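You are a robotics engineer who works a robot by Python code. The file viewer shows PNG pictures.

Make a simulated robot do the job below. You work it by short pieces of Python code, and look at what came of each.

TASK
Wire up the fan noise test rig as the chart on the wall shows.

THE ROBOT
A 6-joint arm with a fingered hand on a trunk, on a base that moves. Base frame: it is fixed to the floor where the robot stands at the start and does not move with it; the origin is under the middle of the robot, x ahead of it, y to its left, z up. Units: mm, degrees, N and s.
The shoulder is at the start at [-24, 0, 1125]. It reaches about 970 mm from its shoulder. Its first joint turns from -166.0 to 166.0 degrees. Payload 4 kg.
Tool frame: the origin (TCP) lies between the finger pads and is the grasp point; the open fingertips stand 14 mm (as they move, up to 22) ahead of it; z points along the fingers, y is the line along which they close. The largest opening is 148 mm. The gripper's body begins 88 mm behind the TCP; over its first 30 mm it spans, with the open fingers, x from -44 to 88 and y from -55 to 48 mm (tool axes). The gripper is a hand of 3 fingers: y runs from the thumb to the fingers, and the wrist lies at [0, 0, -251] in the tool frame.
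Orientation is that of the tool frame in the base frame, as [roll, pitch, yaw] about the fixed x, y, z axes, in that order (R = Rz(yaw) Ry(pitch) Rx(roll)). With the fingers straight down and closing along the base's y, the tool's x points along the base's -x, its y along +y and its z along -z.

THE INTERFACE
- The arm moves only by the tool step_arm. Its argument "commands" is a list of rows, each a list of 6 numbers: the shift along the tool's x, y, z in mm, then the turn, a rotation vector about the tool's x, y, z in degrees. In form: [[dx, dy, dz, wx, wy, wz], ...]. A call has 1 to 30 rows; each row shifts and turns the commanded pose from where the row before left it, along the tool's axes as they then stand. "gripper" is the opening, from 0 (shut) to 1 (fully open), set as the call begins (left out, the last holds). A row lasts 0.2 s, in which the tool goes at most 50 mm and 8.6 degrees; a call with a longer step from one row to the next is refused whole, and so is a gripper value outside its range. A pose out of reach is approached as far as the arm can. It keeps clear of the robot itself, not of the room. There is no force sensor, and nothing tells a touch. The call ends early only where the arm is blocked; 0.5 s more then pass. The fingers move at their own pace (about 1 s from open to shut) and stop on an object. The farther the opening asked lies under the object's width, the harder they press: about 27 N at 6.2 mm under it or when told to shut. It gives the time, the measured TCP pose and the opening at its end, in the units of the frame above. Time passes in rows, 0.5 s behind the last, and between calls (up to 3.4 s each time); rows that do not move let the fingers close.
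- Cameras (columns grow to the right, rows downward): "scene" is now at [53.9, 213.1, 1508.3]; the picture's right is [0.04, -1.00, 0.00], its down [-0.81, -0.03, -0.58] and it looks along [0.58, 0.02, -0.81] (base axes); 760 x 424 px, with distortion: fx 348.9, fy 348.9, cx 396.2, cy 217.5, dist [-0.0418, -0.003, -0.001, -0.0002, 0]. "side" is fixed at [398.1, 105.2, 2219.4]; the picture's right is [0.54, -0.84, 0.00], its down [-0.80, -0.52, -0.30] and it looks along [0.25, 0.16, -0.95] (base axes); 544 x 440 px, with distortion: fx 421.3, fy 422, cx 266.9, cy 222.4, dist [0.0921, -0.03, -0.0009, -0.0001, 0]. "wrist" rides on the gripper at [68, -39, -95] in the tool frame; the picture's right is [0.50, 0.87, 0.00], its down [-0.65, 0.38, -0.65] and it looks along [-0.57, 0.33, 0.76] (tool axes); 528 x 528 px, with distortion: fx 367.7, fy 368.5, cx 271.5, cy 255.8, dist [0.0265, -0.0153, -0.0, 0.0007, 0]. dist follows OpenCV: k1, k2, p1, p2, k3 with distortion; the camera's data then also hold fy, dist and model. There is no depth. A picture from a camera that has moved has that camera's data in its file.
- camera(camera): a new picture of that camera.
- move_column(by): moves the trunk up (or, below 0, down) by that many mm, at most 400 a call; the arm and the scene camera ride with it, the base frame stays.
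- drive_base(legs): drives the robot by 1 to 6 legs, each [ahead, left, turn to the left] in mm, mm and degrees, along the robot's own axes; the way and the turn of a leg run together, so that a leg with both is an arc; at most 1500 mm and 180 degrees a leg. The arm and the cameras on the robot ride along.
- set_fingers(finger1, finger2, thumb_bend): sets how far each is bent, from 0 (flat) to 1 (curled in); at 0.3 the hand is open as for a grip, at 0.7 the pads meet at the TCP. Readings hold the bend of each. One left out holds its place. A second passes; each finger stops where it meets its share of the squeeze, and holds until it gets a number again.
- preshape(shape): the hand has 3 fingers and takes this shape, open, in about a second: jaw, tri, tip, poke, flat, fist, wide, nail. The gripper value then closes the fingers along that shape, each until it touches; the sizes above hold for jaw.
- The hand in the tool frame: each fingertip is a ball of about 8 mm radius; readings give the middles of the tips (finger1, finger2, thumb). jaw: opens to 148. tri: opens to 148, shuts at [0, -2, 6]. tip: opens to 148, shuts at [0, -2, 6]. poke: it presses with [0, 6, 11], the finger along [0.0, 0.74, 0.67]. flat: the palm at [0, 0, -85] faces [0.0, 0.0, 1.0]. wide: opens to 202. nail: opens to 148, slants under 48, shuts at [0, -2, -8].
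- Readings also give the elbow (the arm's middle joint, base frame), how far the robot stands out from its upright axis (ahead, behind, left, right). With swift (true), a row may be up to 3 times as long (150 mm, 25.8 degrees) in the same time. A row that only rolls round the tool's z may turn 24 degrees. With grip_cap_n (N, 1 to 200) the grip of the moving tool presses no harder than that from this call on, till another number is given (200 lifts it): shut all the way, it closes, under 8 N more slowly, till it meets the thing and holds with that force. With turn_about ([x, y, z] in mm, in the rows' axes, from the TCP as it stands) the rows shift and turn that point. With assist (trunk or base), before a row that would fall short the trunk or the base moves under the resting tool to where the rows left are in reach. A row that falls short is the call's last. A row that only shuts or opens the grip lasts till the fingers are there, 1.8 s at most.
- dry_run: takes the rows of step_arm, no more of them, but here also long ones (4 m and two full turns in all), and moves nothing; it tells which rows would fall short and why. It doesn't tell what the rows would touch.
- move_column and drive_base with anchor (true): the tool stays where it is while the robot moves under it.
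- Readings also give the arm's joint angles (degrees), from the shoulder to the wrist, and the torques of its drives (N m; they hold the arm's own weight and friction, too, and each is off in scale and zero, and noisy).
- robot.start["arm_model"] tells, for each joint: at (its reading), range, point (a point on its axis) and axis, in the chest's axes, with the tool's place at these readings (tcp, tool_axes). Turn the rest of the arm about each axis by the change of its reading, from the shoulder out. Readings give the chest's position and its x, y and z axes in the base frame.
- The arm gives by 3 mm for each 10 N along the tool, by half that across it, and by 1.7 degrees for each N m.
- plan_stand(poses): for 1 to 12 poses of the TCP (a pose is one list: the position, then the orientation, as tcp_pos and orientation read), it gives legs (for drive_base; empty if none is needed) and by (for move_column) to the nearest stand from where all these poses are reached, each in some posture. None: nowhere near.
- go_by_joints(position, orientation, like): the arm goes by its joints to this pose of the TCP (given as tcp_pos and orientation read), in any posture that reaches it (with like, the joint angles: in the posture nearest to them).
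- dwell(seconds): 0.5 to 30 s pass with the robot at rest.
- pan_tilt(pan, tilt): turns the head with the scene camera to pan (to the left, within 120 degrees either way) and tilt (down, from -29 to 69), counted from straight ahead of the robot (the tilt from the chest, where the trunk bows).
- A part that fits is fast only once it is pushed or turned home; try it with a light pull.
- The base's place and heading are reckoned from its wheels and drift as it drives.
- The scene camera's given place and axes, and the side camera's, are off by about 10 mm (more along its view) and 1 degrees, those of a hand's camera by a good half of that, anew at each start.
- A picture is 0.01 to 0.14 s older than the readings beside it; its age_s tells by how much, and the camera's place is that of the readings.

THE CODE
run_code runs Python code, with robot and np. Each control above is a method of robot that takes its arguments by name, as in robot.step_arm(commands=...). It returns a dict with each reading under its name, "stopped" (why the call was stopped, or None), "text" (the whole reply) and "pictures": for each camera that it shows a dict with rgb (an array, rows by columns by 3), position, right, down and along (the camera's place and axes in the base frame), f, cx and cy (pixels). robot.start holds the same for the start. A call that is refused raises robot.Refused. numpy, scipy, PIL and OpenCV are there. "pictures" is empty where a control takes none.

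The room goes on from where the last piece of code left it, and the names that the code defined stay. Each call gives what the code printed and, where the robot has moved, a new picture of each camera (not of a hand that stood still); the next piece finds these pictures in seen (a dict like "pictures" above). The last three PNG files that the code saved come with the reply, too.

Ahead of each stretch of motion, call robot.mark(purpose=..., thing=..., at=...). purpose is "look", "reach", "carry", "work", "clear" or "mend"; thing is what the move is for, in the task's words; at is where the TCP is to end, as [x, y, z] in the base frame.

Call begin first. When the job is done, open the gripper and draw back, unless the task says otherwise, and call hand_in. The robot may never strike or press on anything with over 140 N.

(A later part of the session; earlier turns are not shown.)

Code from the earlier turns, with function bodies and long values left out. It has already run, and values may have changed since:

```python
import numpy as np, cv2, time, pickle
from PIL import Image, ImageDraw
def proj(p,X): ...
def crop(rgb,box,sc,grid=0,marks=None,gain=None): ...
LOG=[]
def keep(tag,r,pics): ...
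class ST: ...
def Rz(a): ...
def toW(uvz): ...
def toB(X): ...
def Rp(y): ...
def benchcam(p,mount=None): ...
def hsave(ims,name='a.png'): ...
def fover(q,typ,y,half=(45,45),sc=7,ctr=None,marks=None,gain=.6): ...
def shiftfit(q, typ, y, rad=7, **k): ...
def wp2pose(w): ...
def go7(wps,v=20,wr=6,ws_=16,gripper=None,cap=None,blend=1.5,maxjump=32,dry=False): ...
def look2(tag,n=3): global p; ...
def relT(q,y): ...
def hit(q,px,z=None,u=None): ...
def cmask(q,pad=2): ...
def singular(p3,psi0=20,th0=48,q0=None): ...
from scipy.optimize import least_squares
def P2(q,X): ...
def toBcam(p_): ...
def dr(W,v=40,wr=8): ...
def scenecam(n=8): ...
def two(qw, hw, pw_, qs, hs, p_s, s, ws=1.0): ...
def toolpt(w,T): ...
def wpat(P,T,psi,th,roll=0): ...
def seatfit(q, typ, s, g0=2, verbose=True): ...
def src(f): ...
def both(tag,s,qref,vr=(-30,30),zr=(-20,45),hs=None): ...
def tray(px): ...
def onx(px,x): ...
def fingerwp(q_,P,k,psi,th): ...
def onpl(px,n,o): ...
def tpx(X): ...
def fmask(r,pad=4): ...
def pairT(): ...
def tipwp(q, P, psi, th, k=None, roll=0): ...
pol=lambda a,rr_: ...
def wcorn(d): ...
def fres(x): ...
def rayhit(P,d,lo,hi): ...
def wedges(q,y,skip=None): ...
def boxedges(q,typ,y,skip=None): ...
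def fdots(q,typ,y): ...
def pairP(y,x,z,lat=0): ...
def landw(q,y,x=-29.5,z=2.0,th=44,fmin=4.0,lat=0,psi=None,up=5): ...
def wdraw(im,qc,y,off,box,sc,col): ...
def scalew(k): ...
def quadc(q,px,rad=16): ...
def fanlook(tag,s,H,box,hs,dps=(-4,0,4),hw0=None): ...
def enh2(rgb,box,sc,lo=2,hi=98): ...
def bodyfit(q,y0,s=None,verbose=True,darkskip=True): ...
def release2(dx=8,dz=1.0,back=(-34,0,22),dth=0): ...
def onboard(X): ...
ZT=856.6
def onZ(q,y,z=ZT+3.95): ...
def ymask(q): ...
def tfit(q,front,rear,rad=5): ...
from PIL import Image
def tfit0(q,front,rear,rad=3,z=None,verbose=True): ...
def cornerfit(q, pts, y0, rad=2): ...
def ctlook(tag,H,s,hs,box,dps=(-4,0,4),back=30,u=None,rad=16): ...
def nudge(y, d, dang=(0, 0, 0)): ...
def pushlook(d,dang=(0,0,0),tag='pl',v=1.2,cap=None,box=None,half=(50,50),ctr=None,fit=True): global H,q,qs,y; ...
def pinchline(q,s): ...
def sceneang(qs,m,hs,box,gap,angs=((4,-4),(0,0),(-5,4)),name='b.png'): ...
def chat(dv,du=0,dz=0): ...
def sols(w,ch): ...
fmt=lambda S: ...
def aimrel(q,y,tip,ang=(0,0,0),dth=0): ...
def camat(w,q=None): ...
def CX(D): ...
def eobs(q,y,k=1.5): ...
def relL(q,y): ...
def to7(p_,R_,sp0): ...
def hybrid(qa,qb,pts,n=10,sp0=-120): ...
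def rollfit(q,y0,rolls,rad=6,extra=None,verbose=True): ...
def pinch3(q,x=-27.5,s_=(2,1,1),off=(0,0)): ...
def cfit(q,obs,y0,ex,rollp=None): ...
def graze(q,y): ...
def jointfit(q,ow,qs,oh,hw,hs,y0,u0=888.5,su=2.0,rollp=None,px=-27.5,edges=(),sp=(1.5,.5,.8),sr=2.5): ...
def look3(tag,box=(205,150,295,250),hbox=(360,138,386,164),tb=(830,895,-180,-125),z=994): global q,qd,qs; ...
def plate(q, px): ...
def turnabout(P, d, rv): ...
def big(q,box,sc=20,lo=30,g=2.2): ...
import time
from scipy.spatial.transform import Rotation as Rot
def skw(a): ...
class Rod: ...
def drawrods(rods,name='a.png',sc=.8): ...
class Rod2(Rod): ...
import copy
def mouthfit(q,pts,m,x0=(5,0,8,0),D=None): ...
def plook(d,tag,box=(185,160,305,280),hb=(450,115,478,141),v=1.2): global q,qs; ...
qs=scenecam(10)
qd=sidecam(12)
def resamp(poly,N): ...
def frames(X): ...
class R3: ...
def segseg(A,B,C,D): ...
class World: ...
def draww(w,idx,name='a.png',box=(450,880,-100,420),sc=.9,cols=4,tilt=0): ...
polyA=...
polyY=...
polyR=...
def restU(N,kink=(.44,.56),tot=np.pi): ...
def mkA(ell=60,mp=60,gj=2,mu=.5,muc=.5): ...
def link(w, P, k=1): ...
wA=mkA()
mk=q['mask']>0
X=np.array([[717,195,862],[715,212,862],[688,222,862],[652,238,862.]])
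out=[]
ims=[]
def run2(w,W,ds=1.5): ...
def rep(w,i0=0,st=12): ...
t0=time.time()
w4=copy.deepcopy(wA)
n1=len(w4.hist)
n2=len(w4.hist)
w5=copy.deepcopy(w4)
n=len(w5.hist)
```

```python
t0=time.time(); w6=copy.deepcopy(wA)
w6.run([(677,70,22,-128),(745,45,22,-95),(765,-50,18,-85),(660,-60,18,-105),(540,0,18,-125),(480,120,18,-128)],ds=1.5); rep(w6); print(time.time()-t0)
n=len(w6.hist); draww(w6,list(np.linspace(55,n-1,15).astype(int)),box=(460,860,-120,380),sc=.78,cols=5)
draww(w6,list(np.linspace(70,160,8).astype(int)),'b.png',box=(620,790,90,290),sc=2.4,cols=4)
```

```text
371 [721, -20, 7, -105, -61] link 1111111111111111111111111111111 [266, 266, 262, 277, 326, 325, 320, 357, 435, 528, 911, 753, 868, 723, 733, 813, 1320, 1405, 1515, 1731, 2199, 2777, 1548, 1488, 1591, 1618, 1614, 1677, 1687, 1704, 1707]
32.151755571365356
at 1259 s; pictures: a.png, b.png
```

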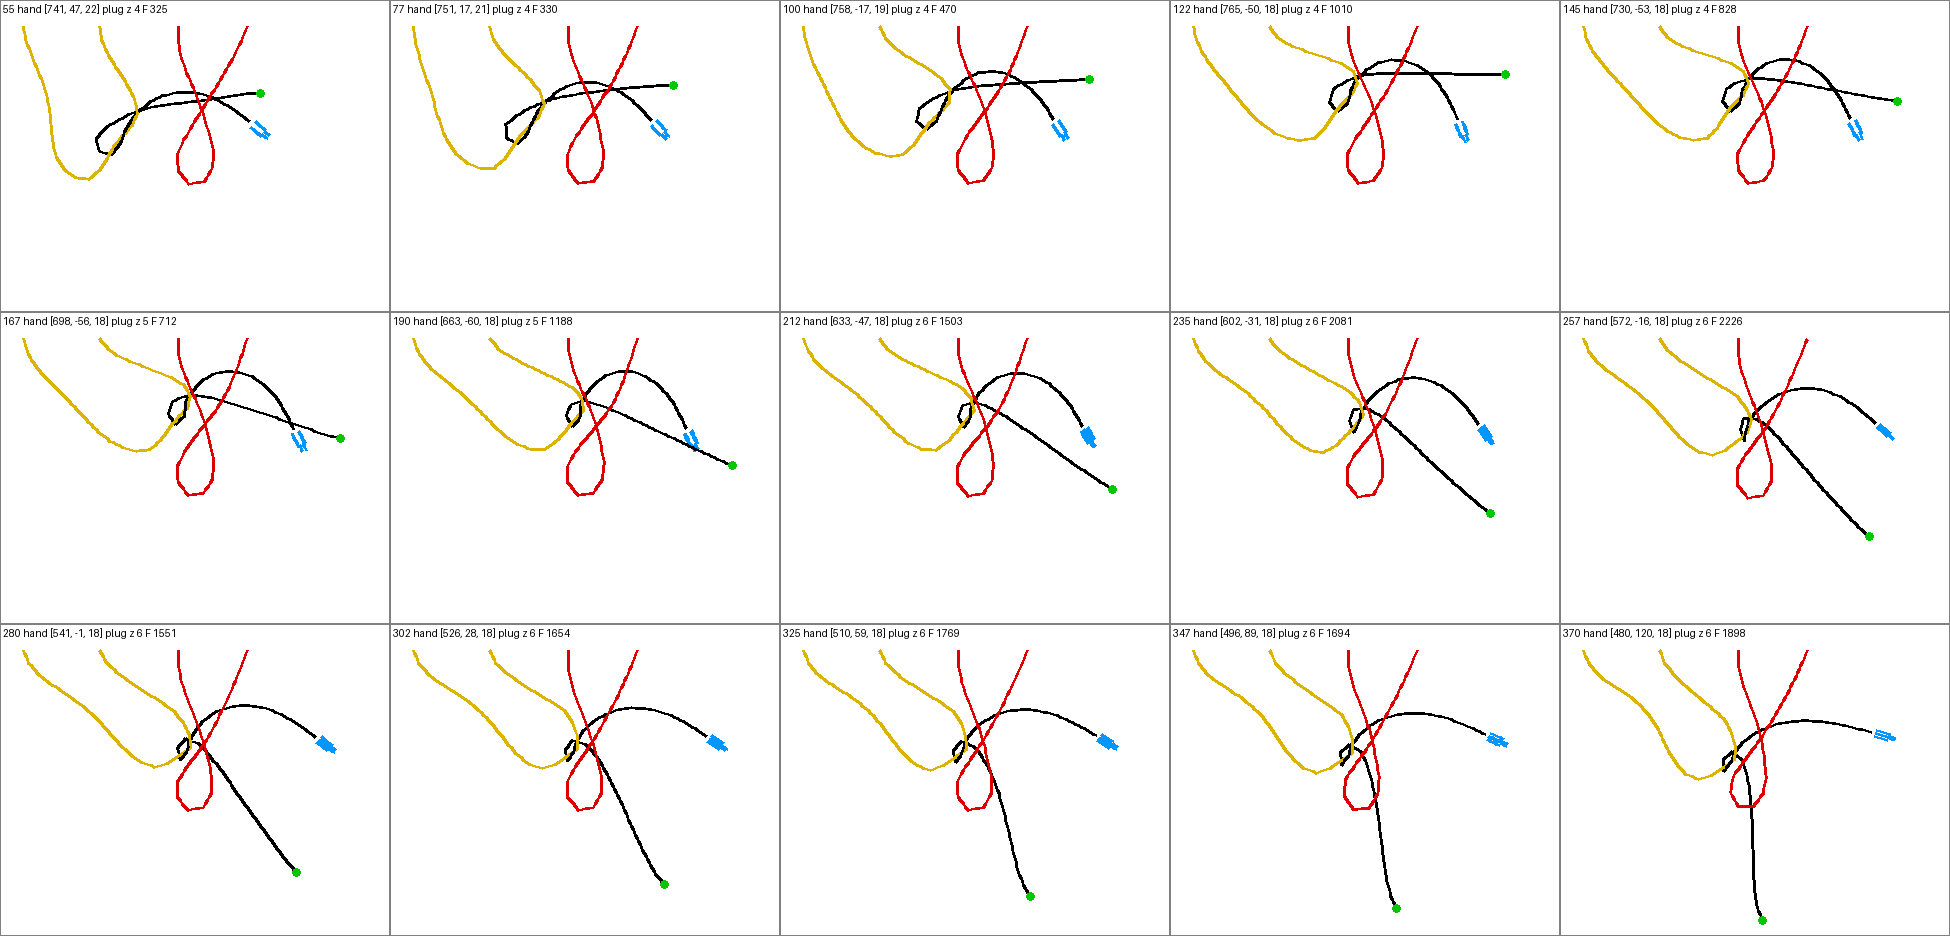

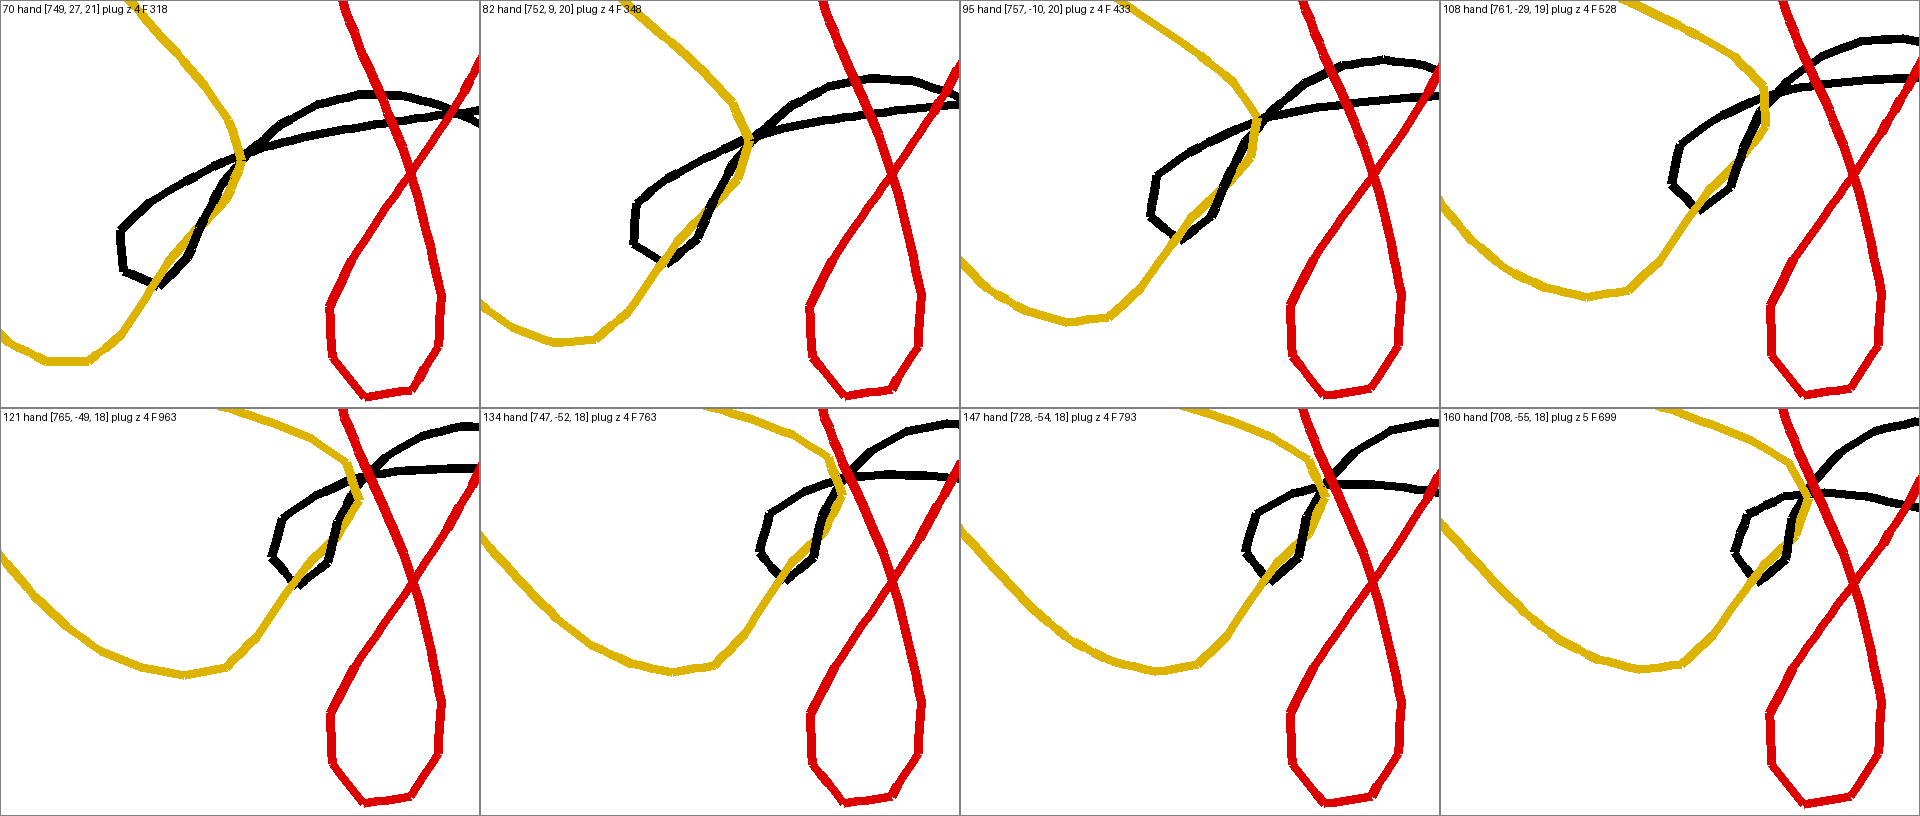

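```python
def rep(w,i0=0,st=12):
    n=len(w.hist); print(n,w.res(),'Y',''.join(str(abs(link(w,w.hist[i][0]))) for i in range(i0,n,st)),'R',''.join(str(abs(link(w,w.hist[i][0],2))) for i in range(i0,n,st)),[int(w.hist[i][2]/100) for i in range(i0,n,st)])
def swaps(w):
    w=copy.deepcopy(w); w.hist=[]
    w.run([(677,70,24,-128),(730,45,24,-100),(730,45,4.5,-100)],ds=1.5); e=w.res()
    run2(w,[(e[0],e[1],24,e[3]),(760,45,24,-85),(760,45,5,-85)]); return w
t0=time.time(); w7=swaps(wA); rep(w7); n2=len(w7.hist)
w8=copy.deepcopy(w7); w8.run([(730,45,24,-100),(640,15,35,-110),(560,20,50,-120),(520,110,110,-120),(560,260,300,-95),(600,320,540,-70)],ds=1.6); rep(w8,n2); print(time.time()-t0)
n=len(w8.hist); draww(w8,[n2-1]+list(np.linspace(n2+50,n-1,19).astype(int)),box=(500,860,-30,400),sc=.9,cols=5)
```

```text
136 [759, 44, 4, -78, 0] Y 111111111111 R 000000000000 [2, 2, 2, 3, 3, 2, 2, 2, 2, 2, 2, 2]
638 [693, 252, 81, -35, 169] Y 111111111111111111111111111111111111111110 R 000000000000000000000000000000111000000000 [2, 2, 3, 3, 4, 3, 3, 3, 3, 3, 4, 3, 3, 3, 4, 2, 3, 2, 2, 1, 1, 15, 1, 0, 0, 0, 0, 1, 1, 2, 1, 1, 1, 1, 1, 2, 0, 0, 5, 9, 1, 8]
53.772016763687134
at 1259 s; pictures: a.png
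```

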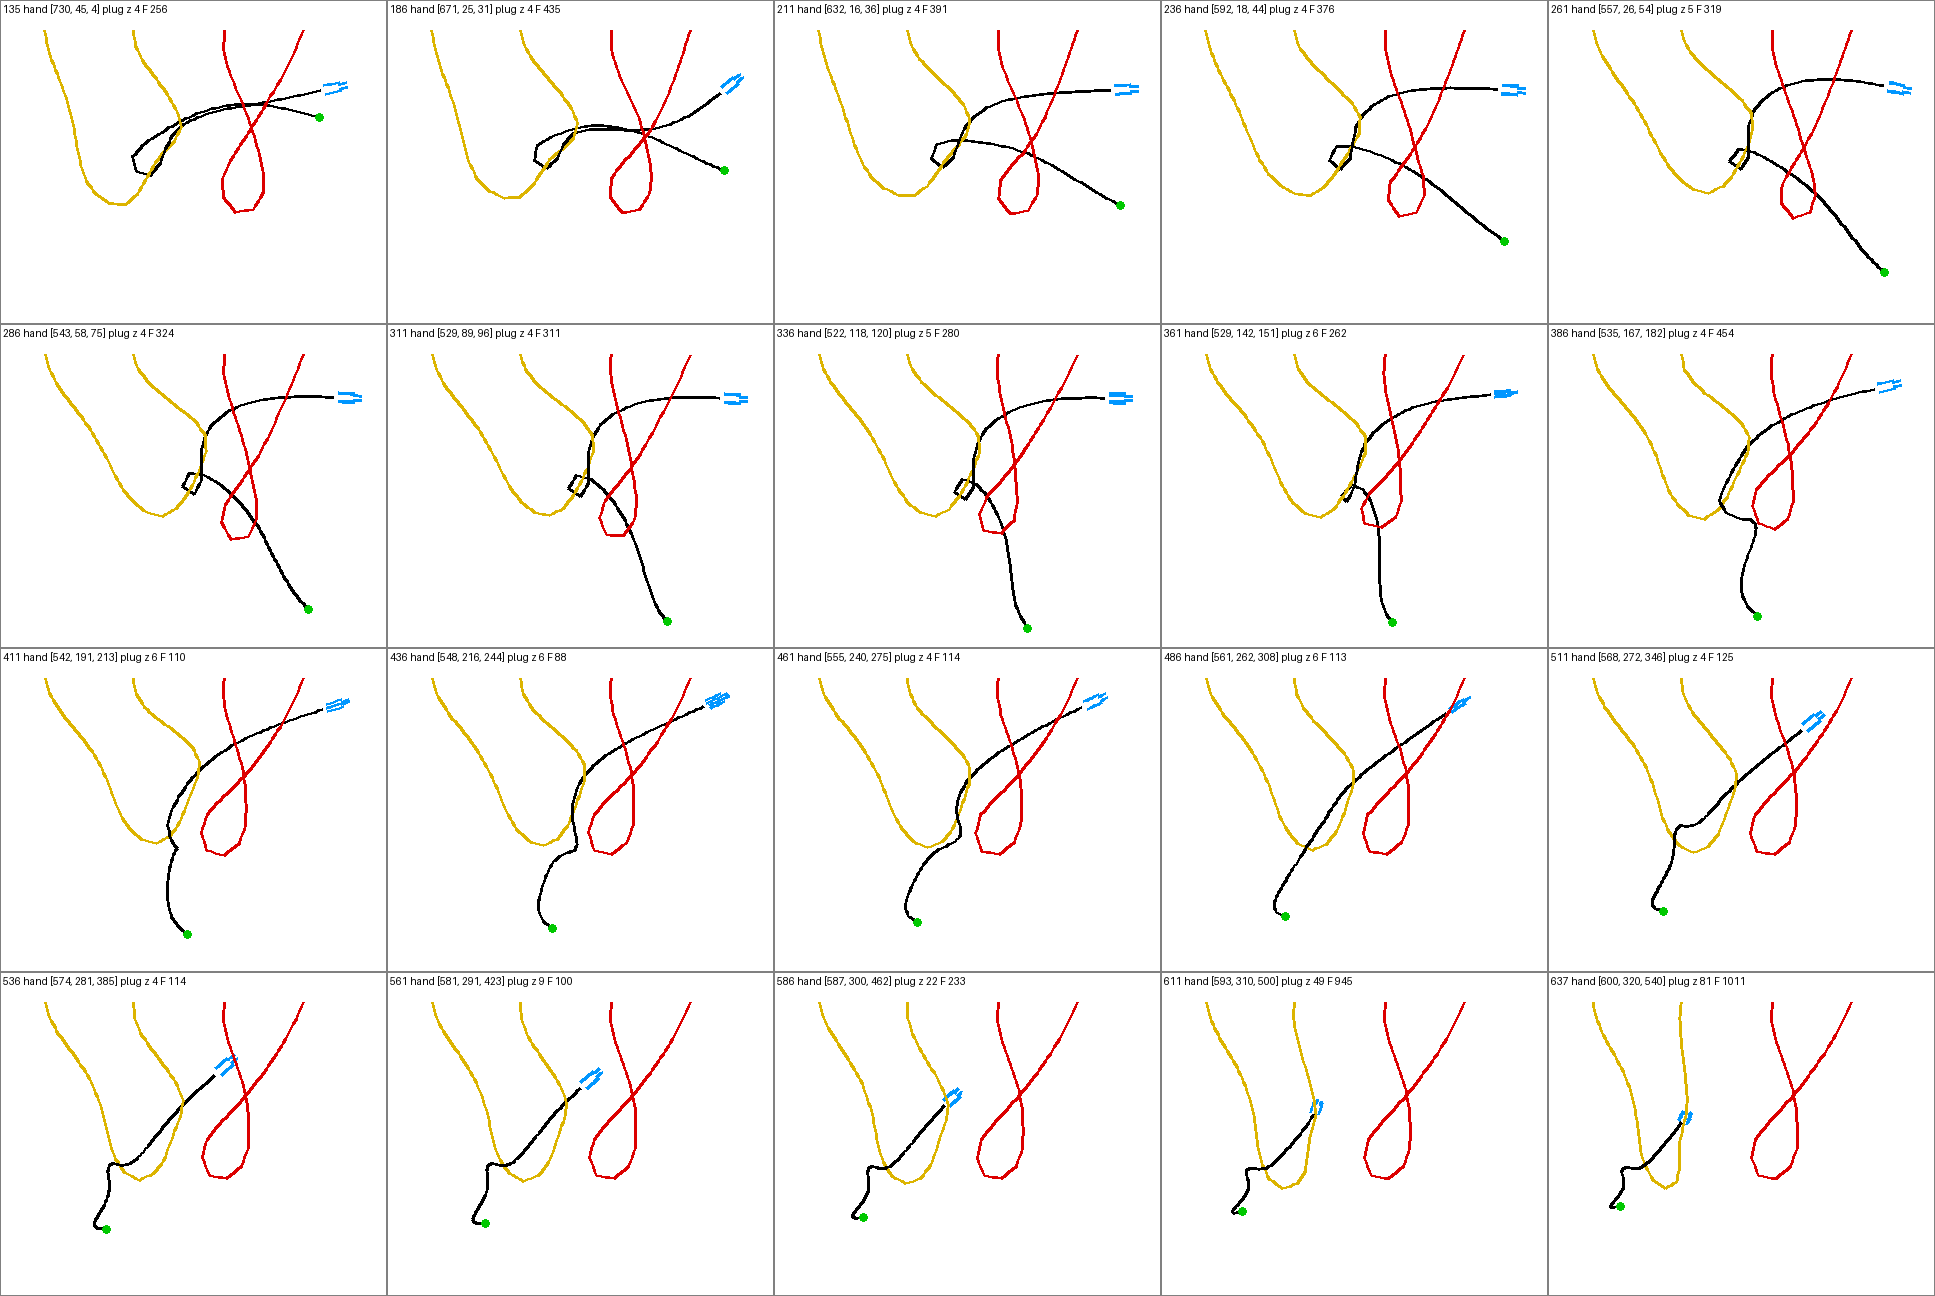

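```python
def mkA2(ell=60,mp=60,gj=2,mu=.5,muc=.5):
    ra=R3(polyA,28,52,-132,True,ell,gj,mp,rest=restU(28)); ra.caps.append((28,28+13,3.0))
    w=World([ra,R3(polyY,26,180,0,False,ell,gj),R3(polyR,22,180,0,False,ell,gj)],mu,muc); w.last=[677,70,4.5,-128]; w.Nf=w.m*(w.P[:,2]<5)
    for k in range(20): w.step()
    return w
EX=[(730,45,24,-100),(640,15,35,-110),(560,20,50,-120),(520,110,110,-120),(560,260,300,-95),(590,330,540,-70)]
t0=time.time(); w9=swaps(mkA2(52,120,1.5,.9,.9)); n2=len(w9.hist); w9.run(EX,ds=1.6); rep(w9,n2); print(time.time()-t0)
n=len(w9.hist); draww(w9,[n2-1]+list(np.linspace(n2+50,n-1,19).astype(int)),box=(500,860,-30,400),sc=.9,cols=5)
```

```text
642 [640, 303, 64, -4, -142] Y 111111111111111111111111111111111111111100 R 000000000000000000000000000000000000000000 [4, 5, 3, 2, 4, 4, 11, 8, 8, 10, 16, 17, 15, 11, 11, 9, 9, 7, 4, 3, 1, 4, 31, 4, 1, 5, 9, 6, 3, 4, 6, 10, 5, 5, 3, 6, 8, 4, 2, 3, 3, 11]
49.28737807273865
at 1259 s; pictures: a.png
```

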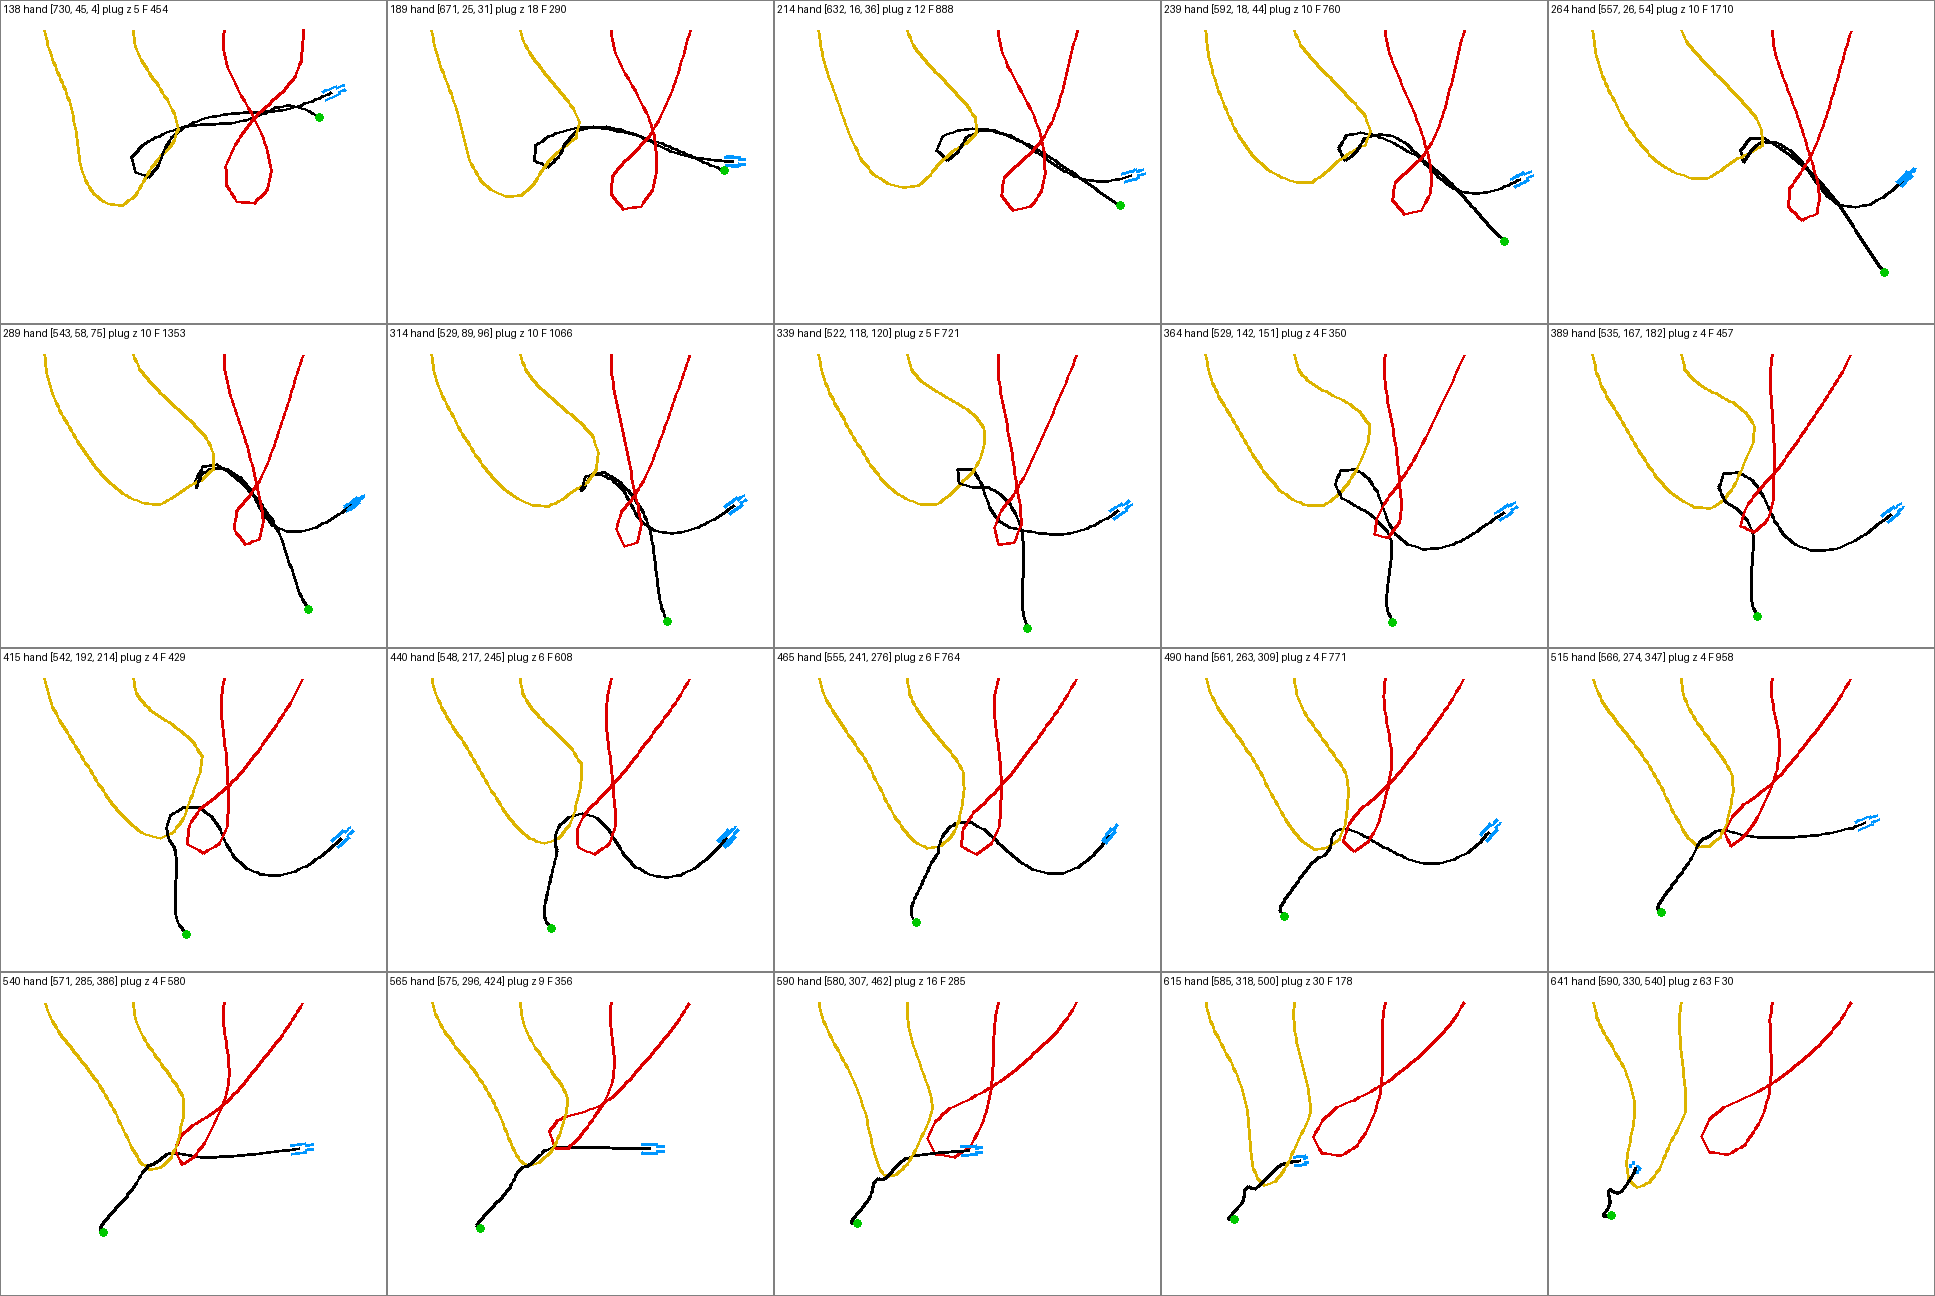

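```python
yA=np.array([659-1,53-7,ZT+4,-130,0,0.]); hov=tipwp(None,pairP(yA,-46,34,-2),-124,36); print(hov)
S,qS=singular(np.array([690,-150,1030.]),0,55,q0=[10,-10,0,120,-87,2,-90]); print(S,qS)
W=[np.array([745,-320,1040,0,52,0.]),S+[6,-34,1,9,0,0],S,S+[-2,28,-4,-11,0,0],np.array([688,-20,990,-68,46,0]),hov+[2,-8,24,10,2,0],hov]
go7(W,v=[28,34,30,30,36,30,12],wr=8,dry=True); P=dr(W)
for w in [(730,45,880,-100,36,0),(760,45,880,-85,36,0),(730,45,880,-100,46,0),(640,15,905,-108,46,0),(560,20,925,-112,46,0),(520,110,985,-112,46,0),(560,260,1175,-85,46,0),(590,330,1415,-55,50,0),(590,300,1415,-60,50,0)]:
    print(w,[np.round(x).tolist() for x in sols(np.array(w,float),ST.ch)][:1])
```

```text
[ 689.72   88.66  916.2  -124.     36.      0.  ]
[ 690.   -150.   1030.    -15.41   57.06   -0.  ] [ 12.31 -12.37   0.   123.05 -90.     0.   -86.83]
dry 25 0.0 15.5 [[40, 24, 69, -130, -48, -64], [39, 9, 93, -115, -40, -79], [30, -4, 113, -101, -25, -88], [7, -12, 123, -88, 9, -85], [-14, -5, 115, -71, 46, -79], [-23, 8, 97, -56, 71, -70], [-26, 22, 78, -44, 90, -58], [-26, 34, 58, -32, 105, -44], [-24, 39, 53, -25, 107, -34]] [-24.  39.   0.  53. -25. 107. -34.]
22 [ 0. 16.] q1 min -26.0 every row is in reach

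(730, 45, 880, -100, 36, 0) [[-22.0, 36.0, 0.0, 64.0, -35.0, 90.0, -52.0]]
(760, 45, 880, -85, 36, 0) [[-23.0, 35.0, 0.0, 66.0, -40.0, 82.0, -63.0]]
(730, 45, 880, -100, 46, 0) [[-25.0, 41.0, 0.0, 60.0, -42.0, 97.0, -50.0]]
(640, 15, 905, -108, 46, 0) [[-24.0, 27.0, 0.0, 82.0, -38.0, 94.0, -40.0]]
(560, 20, 925, -112, 46, 0) [[-27.0, 17.0, 0.0, 97.0, -34.0, 94.0, -31.0]]
(520, 110, 985, -112, 46, 0) [[-40.0, 15.0, 0.0, 90.0, -29.0, 107.0, -25.0]]
(560, 260, 1175, -85, 46, 0) []
(590, 330, 1415, -55, 50, 0) []
(590, 300, 1415, -60, 50, 0) []
at 1259 s; pictures: scene, wrist, side
```

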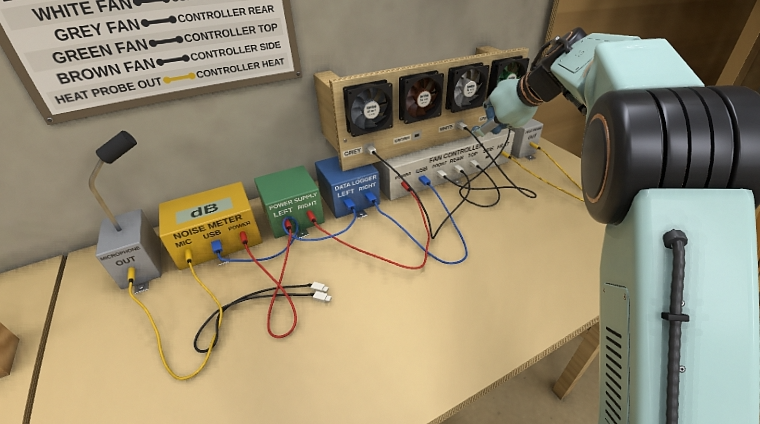

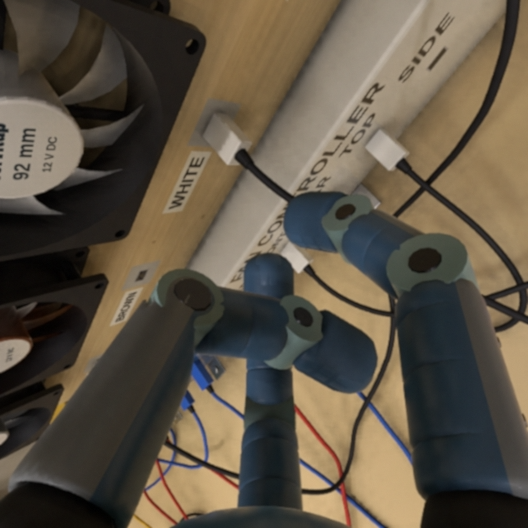

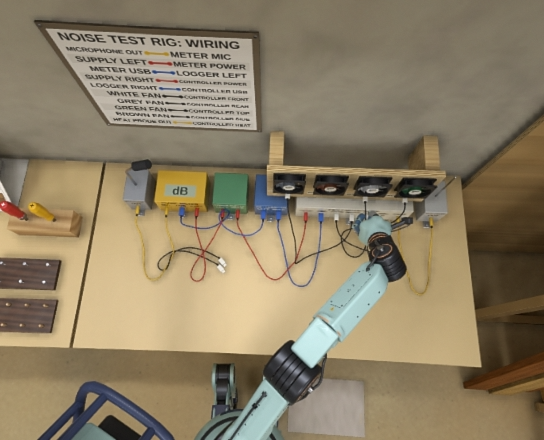

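```python
qsb=toBcam(qs)
def tri2(a,pa,b,pb):
    f=lambda X:np.r_[proj(a,X[None])[0]-pa,proj(b,X[None])[0]-pb]; o=least_squares(f,[850,300,1000.]); return np.round(o.x),np.round(o.fun,1)
print(tri2(qsb,(102,156),qd,(133,168)),tri2(qsb,(131,139),qd,(149,164)))
for w in [hov,hov+[0,0,-34,0,0,0],np.array([730,45,880,-100,46,0]),np.array([760,45,880,-85,36,0])]:
    p_,R_=wp2pose(np.r_[w,-120]); print(np.round(toB(p_-251*R_[:,2])),np.round(toB(p_+R_@[68,-39,-95])))
hsave([crop(qd['rgb'],(110,145,190,215),9,grid=10),crop(qs['rgb'],(80,120,170,230),6,grid=10)],'a.png')
```

```text
(array([ 912.,  309., 1080.]), array([ 0.5, -0.1, -1. ,  0. ])) (array([ 921.,  261., 1093.]), array([ 0.7, -0.1, -1.5, -0.1]))
[ 770.  207. 1113.] [ 644.  143. 1010.]
[ 770.  207. 1079.] [644. 143. 976.]
[ 760.  217. 1049.] [669.  92. 968.]
[ 748.  187. 1077.] [691.  59. 973.]
at 1259 s; pictures: a.png
```

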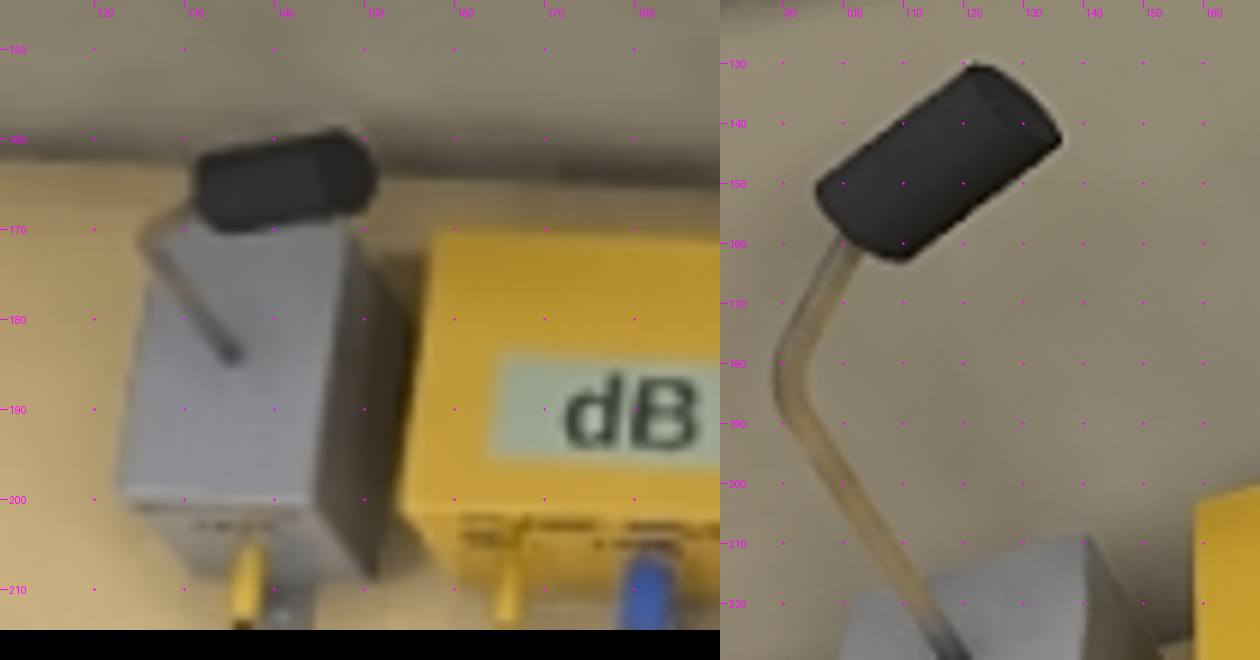

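```python
ST.thing='black cable for BROWN FAN - CONTROLLER SIDE'
robot.mark(purpose="reach", thing=ST.thing, at=list(np.round(toW(hov[:3]),0)))
r=go7(W,v=[28,34,30,30,36,30,12],wr=8,cap=14)
q=look2('a2',6); crop(q['rgb'],(170,100,430,360),3.5,grid=20).save('a.png'); print(P2(q,yA[:3]),ST.r['fingertips'])
```

```text
t 1264.8 25 rows; at [ 689.72   88.66  916.2  -124.     36.      0.  ] -120.0 err [ 0.11 -1.48  0.06  0.12  0.1   0.1 ] q [-24.0, 38.6, 0.0, 53.3, -24.9, 107.1, -33.7]
[254.66 153.58] [[13.2, 8.1, 6.0], [-14.3, 7.9, 6.5], [-0.4, 28.9, -39.5]]
at 1265 s; pictures: scene, wrist, side, a.png
```

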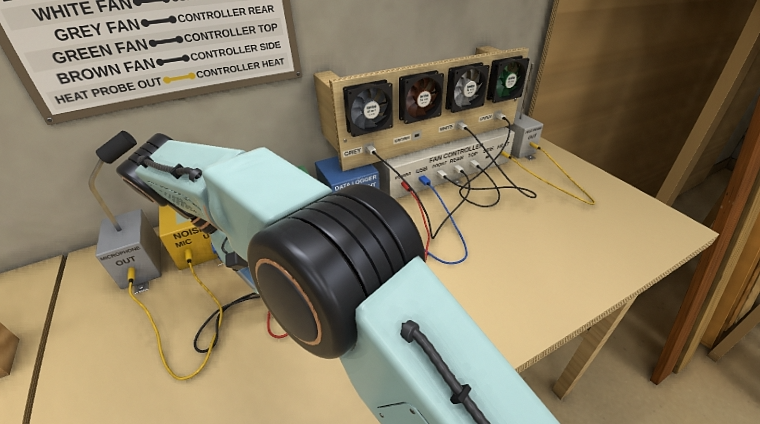

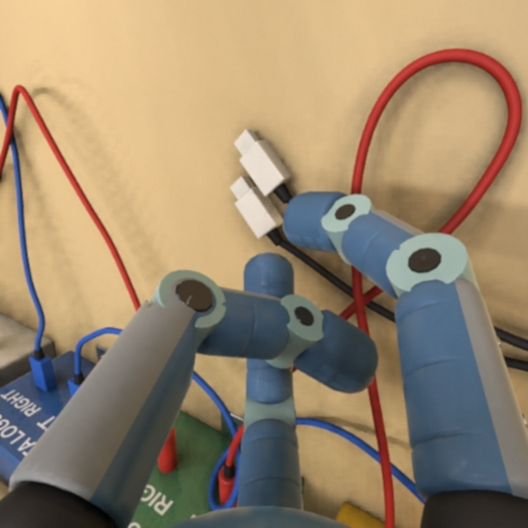

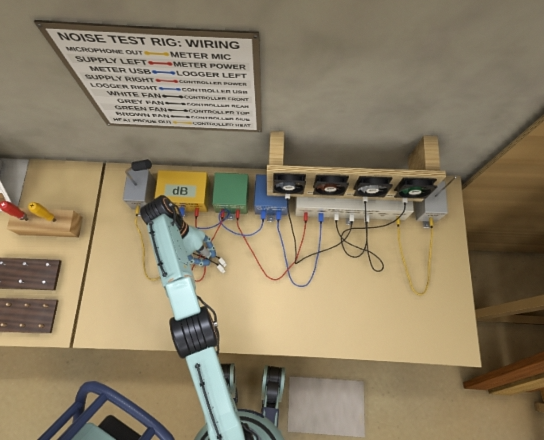

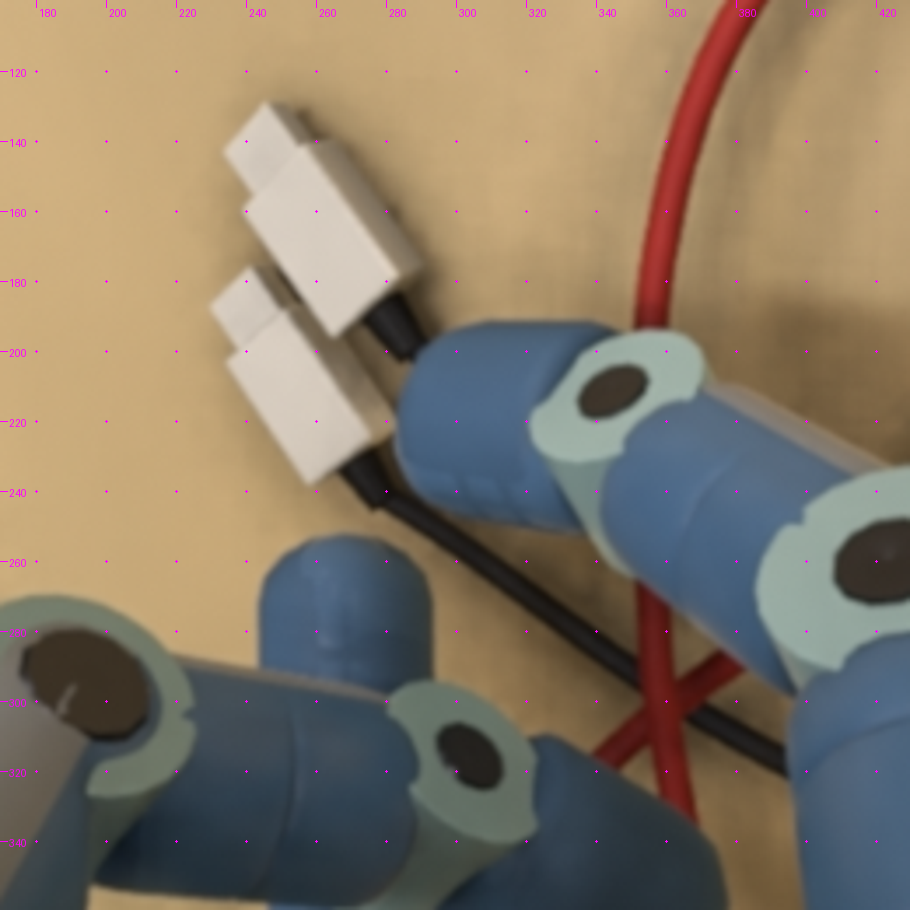

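```python
y2=cornerfit(q,{'FR':(256,140.8),'FL':(239,158.8),'RL':(265,196),'RR':(282.5,178.5)},np.r_[yA]); y2=shiftfit(q,'w',y2,rad=2,sig=(3,3,3,6,.7,1),pxskip=cmask(q))
ya=tfit0(q,(243,195.5),(266.5,230),rad=2)
relT(q,y2); Rz2=Rz(y2[3]); inA=lambda X:np.round((np.array(X)-y2[:3])@Rz2,1)
print('A1 front',inA(ya[:3]),'rear corners',[inA(ya[:3]+Rp(ya)@[-22.6,sg*7.1,0]).tolist() for sg in (-1,1)],'yaw',ya[3]-y2[3])
z0=y2[2]-4
print('A1 cord',[inA(hit(q,p_,z=z0+3.5))[:2].tolist() for p_ in [(279,242),(300,256),(325,274),(350,291),(390,315)]])
print('red',[inA(hit(q,p_,z=z0+h_))[:2].tolist() for p_,h_ in [((358,160),4),((356,190),6),((356,270),10),((357,300),12),((365,335),15),((340,320),9),((378,288),7)]])
hsave([fover(q,'w',y2,half=(45,45),sc=8),fover(q,'w',ya,half=(45,45),sc=8)],'a.png')
```

```text
[ 656.9   39.8  853.6 -137.6    0.3   -3.4] [-0.2 -0.3  0.2  0.4 -0.3 -0.4  0.2  0.3 -0.3  0.  -0.1]
flat [ 656.69   40.43  855.28 -136.76   -0.24    2.38] +- [0.1  0.41 0.61 0.52 0.85 0.73] n 93 med 0.20
flat [ 678.72   39.3   858.23 -138.6    -0.26    0.62] +- [0.24 0.61 0.85 0.59 0.73 0.68] n 80 med 0.18
tips in plug frame [[-47.8, -21.6, 39.6], [-53.5, 5.3, 38.3], [-93.4, -17.1, 63.8]]
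A1 front [-15.3  15.9   2.9] rear corners [[-38.1, 9.5, 3.0], [-37.6, 23.7, 3.1]] yaw -1.8380242717356907
A1 cord [[-45.0, 19.2], [-57.4, 13.6], [-72.0, 7.7], [-85.6, 1.7], [-104.6, -8.3]]
red [[-38.4, -39.3], [-48.2, -31.6], [-77.4, -11.0], [-89.3, -3.4], [-104.6, 2.3], [-94.6, 12.8], [-90.0, -13.2]]
at 1265 s; pictures: a.png
```

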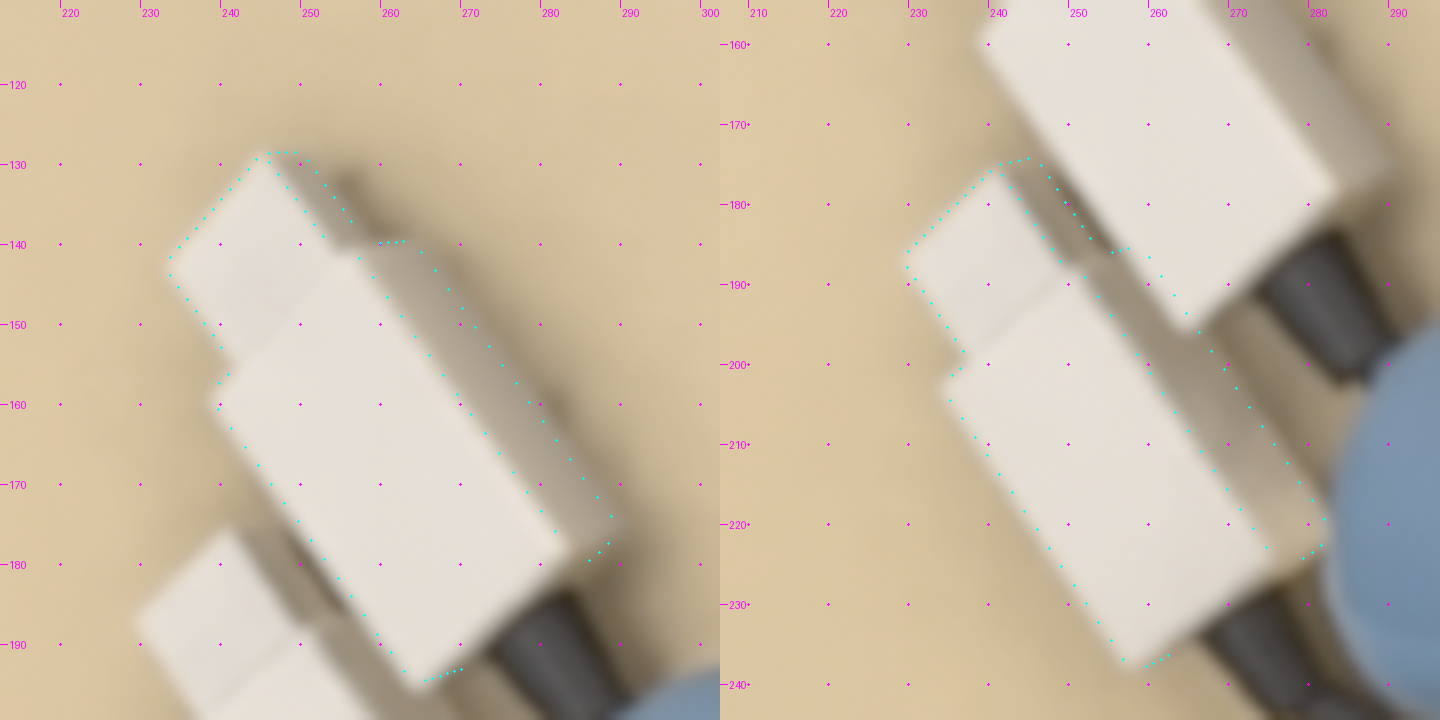

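```python
def atz(q,y,z):
    d=y[:3]-q['position']; o=y.copy(); o[:3]=q['position']+d*(z-q['position'][2])/d[2]; return o
y2=atz(q,y2,857.5); ya=atz(q,ya,857.5); print(y2,ya)
w=tipwp(q,pairP(y2,-44,13,-9.5),-129,36); print(w,[np.round(x).tolist() for x in sols(w,ST.ch)][:1])
robot.mark(purpose="reach", thing=ST.thing, at=list(np.round(toW(tipwp(q,pairP(y2,-29.3,3,-2),-129,36)[:3]),0)))
r=go7([w],v=6,wr=4); rA=r
q=look2('a2l',6); y2=shiftfit(q,'w',y2,rad=4,sig=(3,3,2,5,.7,1),pxskip=cmask(q)); ya=shiftfit(q,'w',ya,rad=4,sig=(3,3,2,5,.7,1),pxskip=cmask(q)); relT(q,y2); relT(q,ya)
hsave([fover(q,'w',y2,half=(60,60),sc=7,ctr=(265,205)),fover(q,'w',ya,half=(60,60),sc=7,ctr=(265,205))],'a.png')
```

```text
[ 656.42   41.9   857.5  -136.76   -0.24    2.38] [ 678.92   38.81  857.5  -138.6    -0.26    0.62]
[ 685.43   85.18  892.63 -129.     36.      0.  ] [[-23.0, 40.0, 0.0, 54.0, -22.0, 106.0, -29.0]]
t 1266.4 6 rows; at [ 685.43   85.18  892.63 -129.     36.      0.  ] -120.0 err [ 1.69 -2.03 -0.77 -0.08  0.1  -0.  ] q [-22.6, 39.9, 0.0, 54.4, -22.4, 105.8, -29.1]
flat [ 656.88   42.72  858.16 -135.96   -1.65    2.12] +- [0.09 0.43 0.53 0.69 1.04 0.54] n 92 med 0.21
flat [ 678.57   42.52  861.48 -138.5    -0.45    0.14] +- [0.24 0.74 0.86 0.59 0.67 0.59] n 82 med 0.17
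tips in plug frame [[-43.8, -21.6, 12.3], [-46.6, 5.7, 10.9], [-89.4, -12.4, 35.2]]
tips in plug frame [[-26.4, -38.4, 9.3], [-30.4, -11.2, 8.9], [-71.8, -32.1, 33.5]]
at 1266 s; pictures: scene, wrist, side, a.png
```

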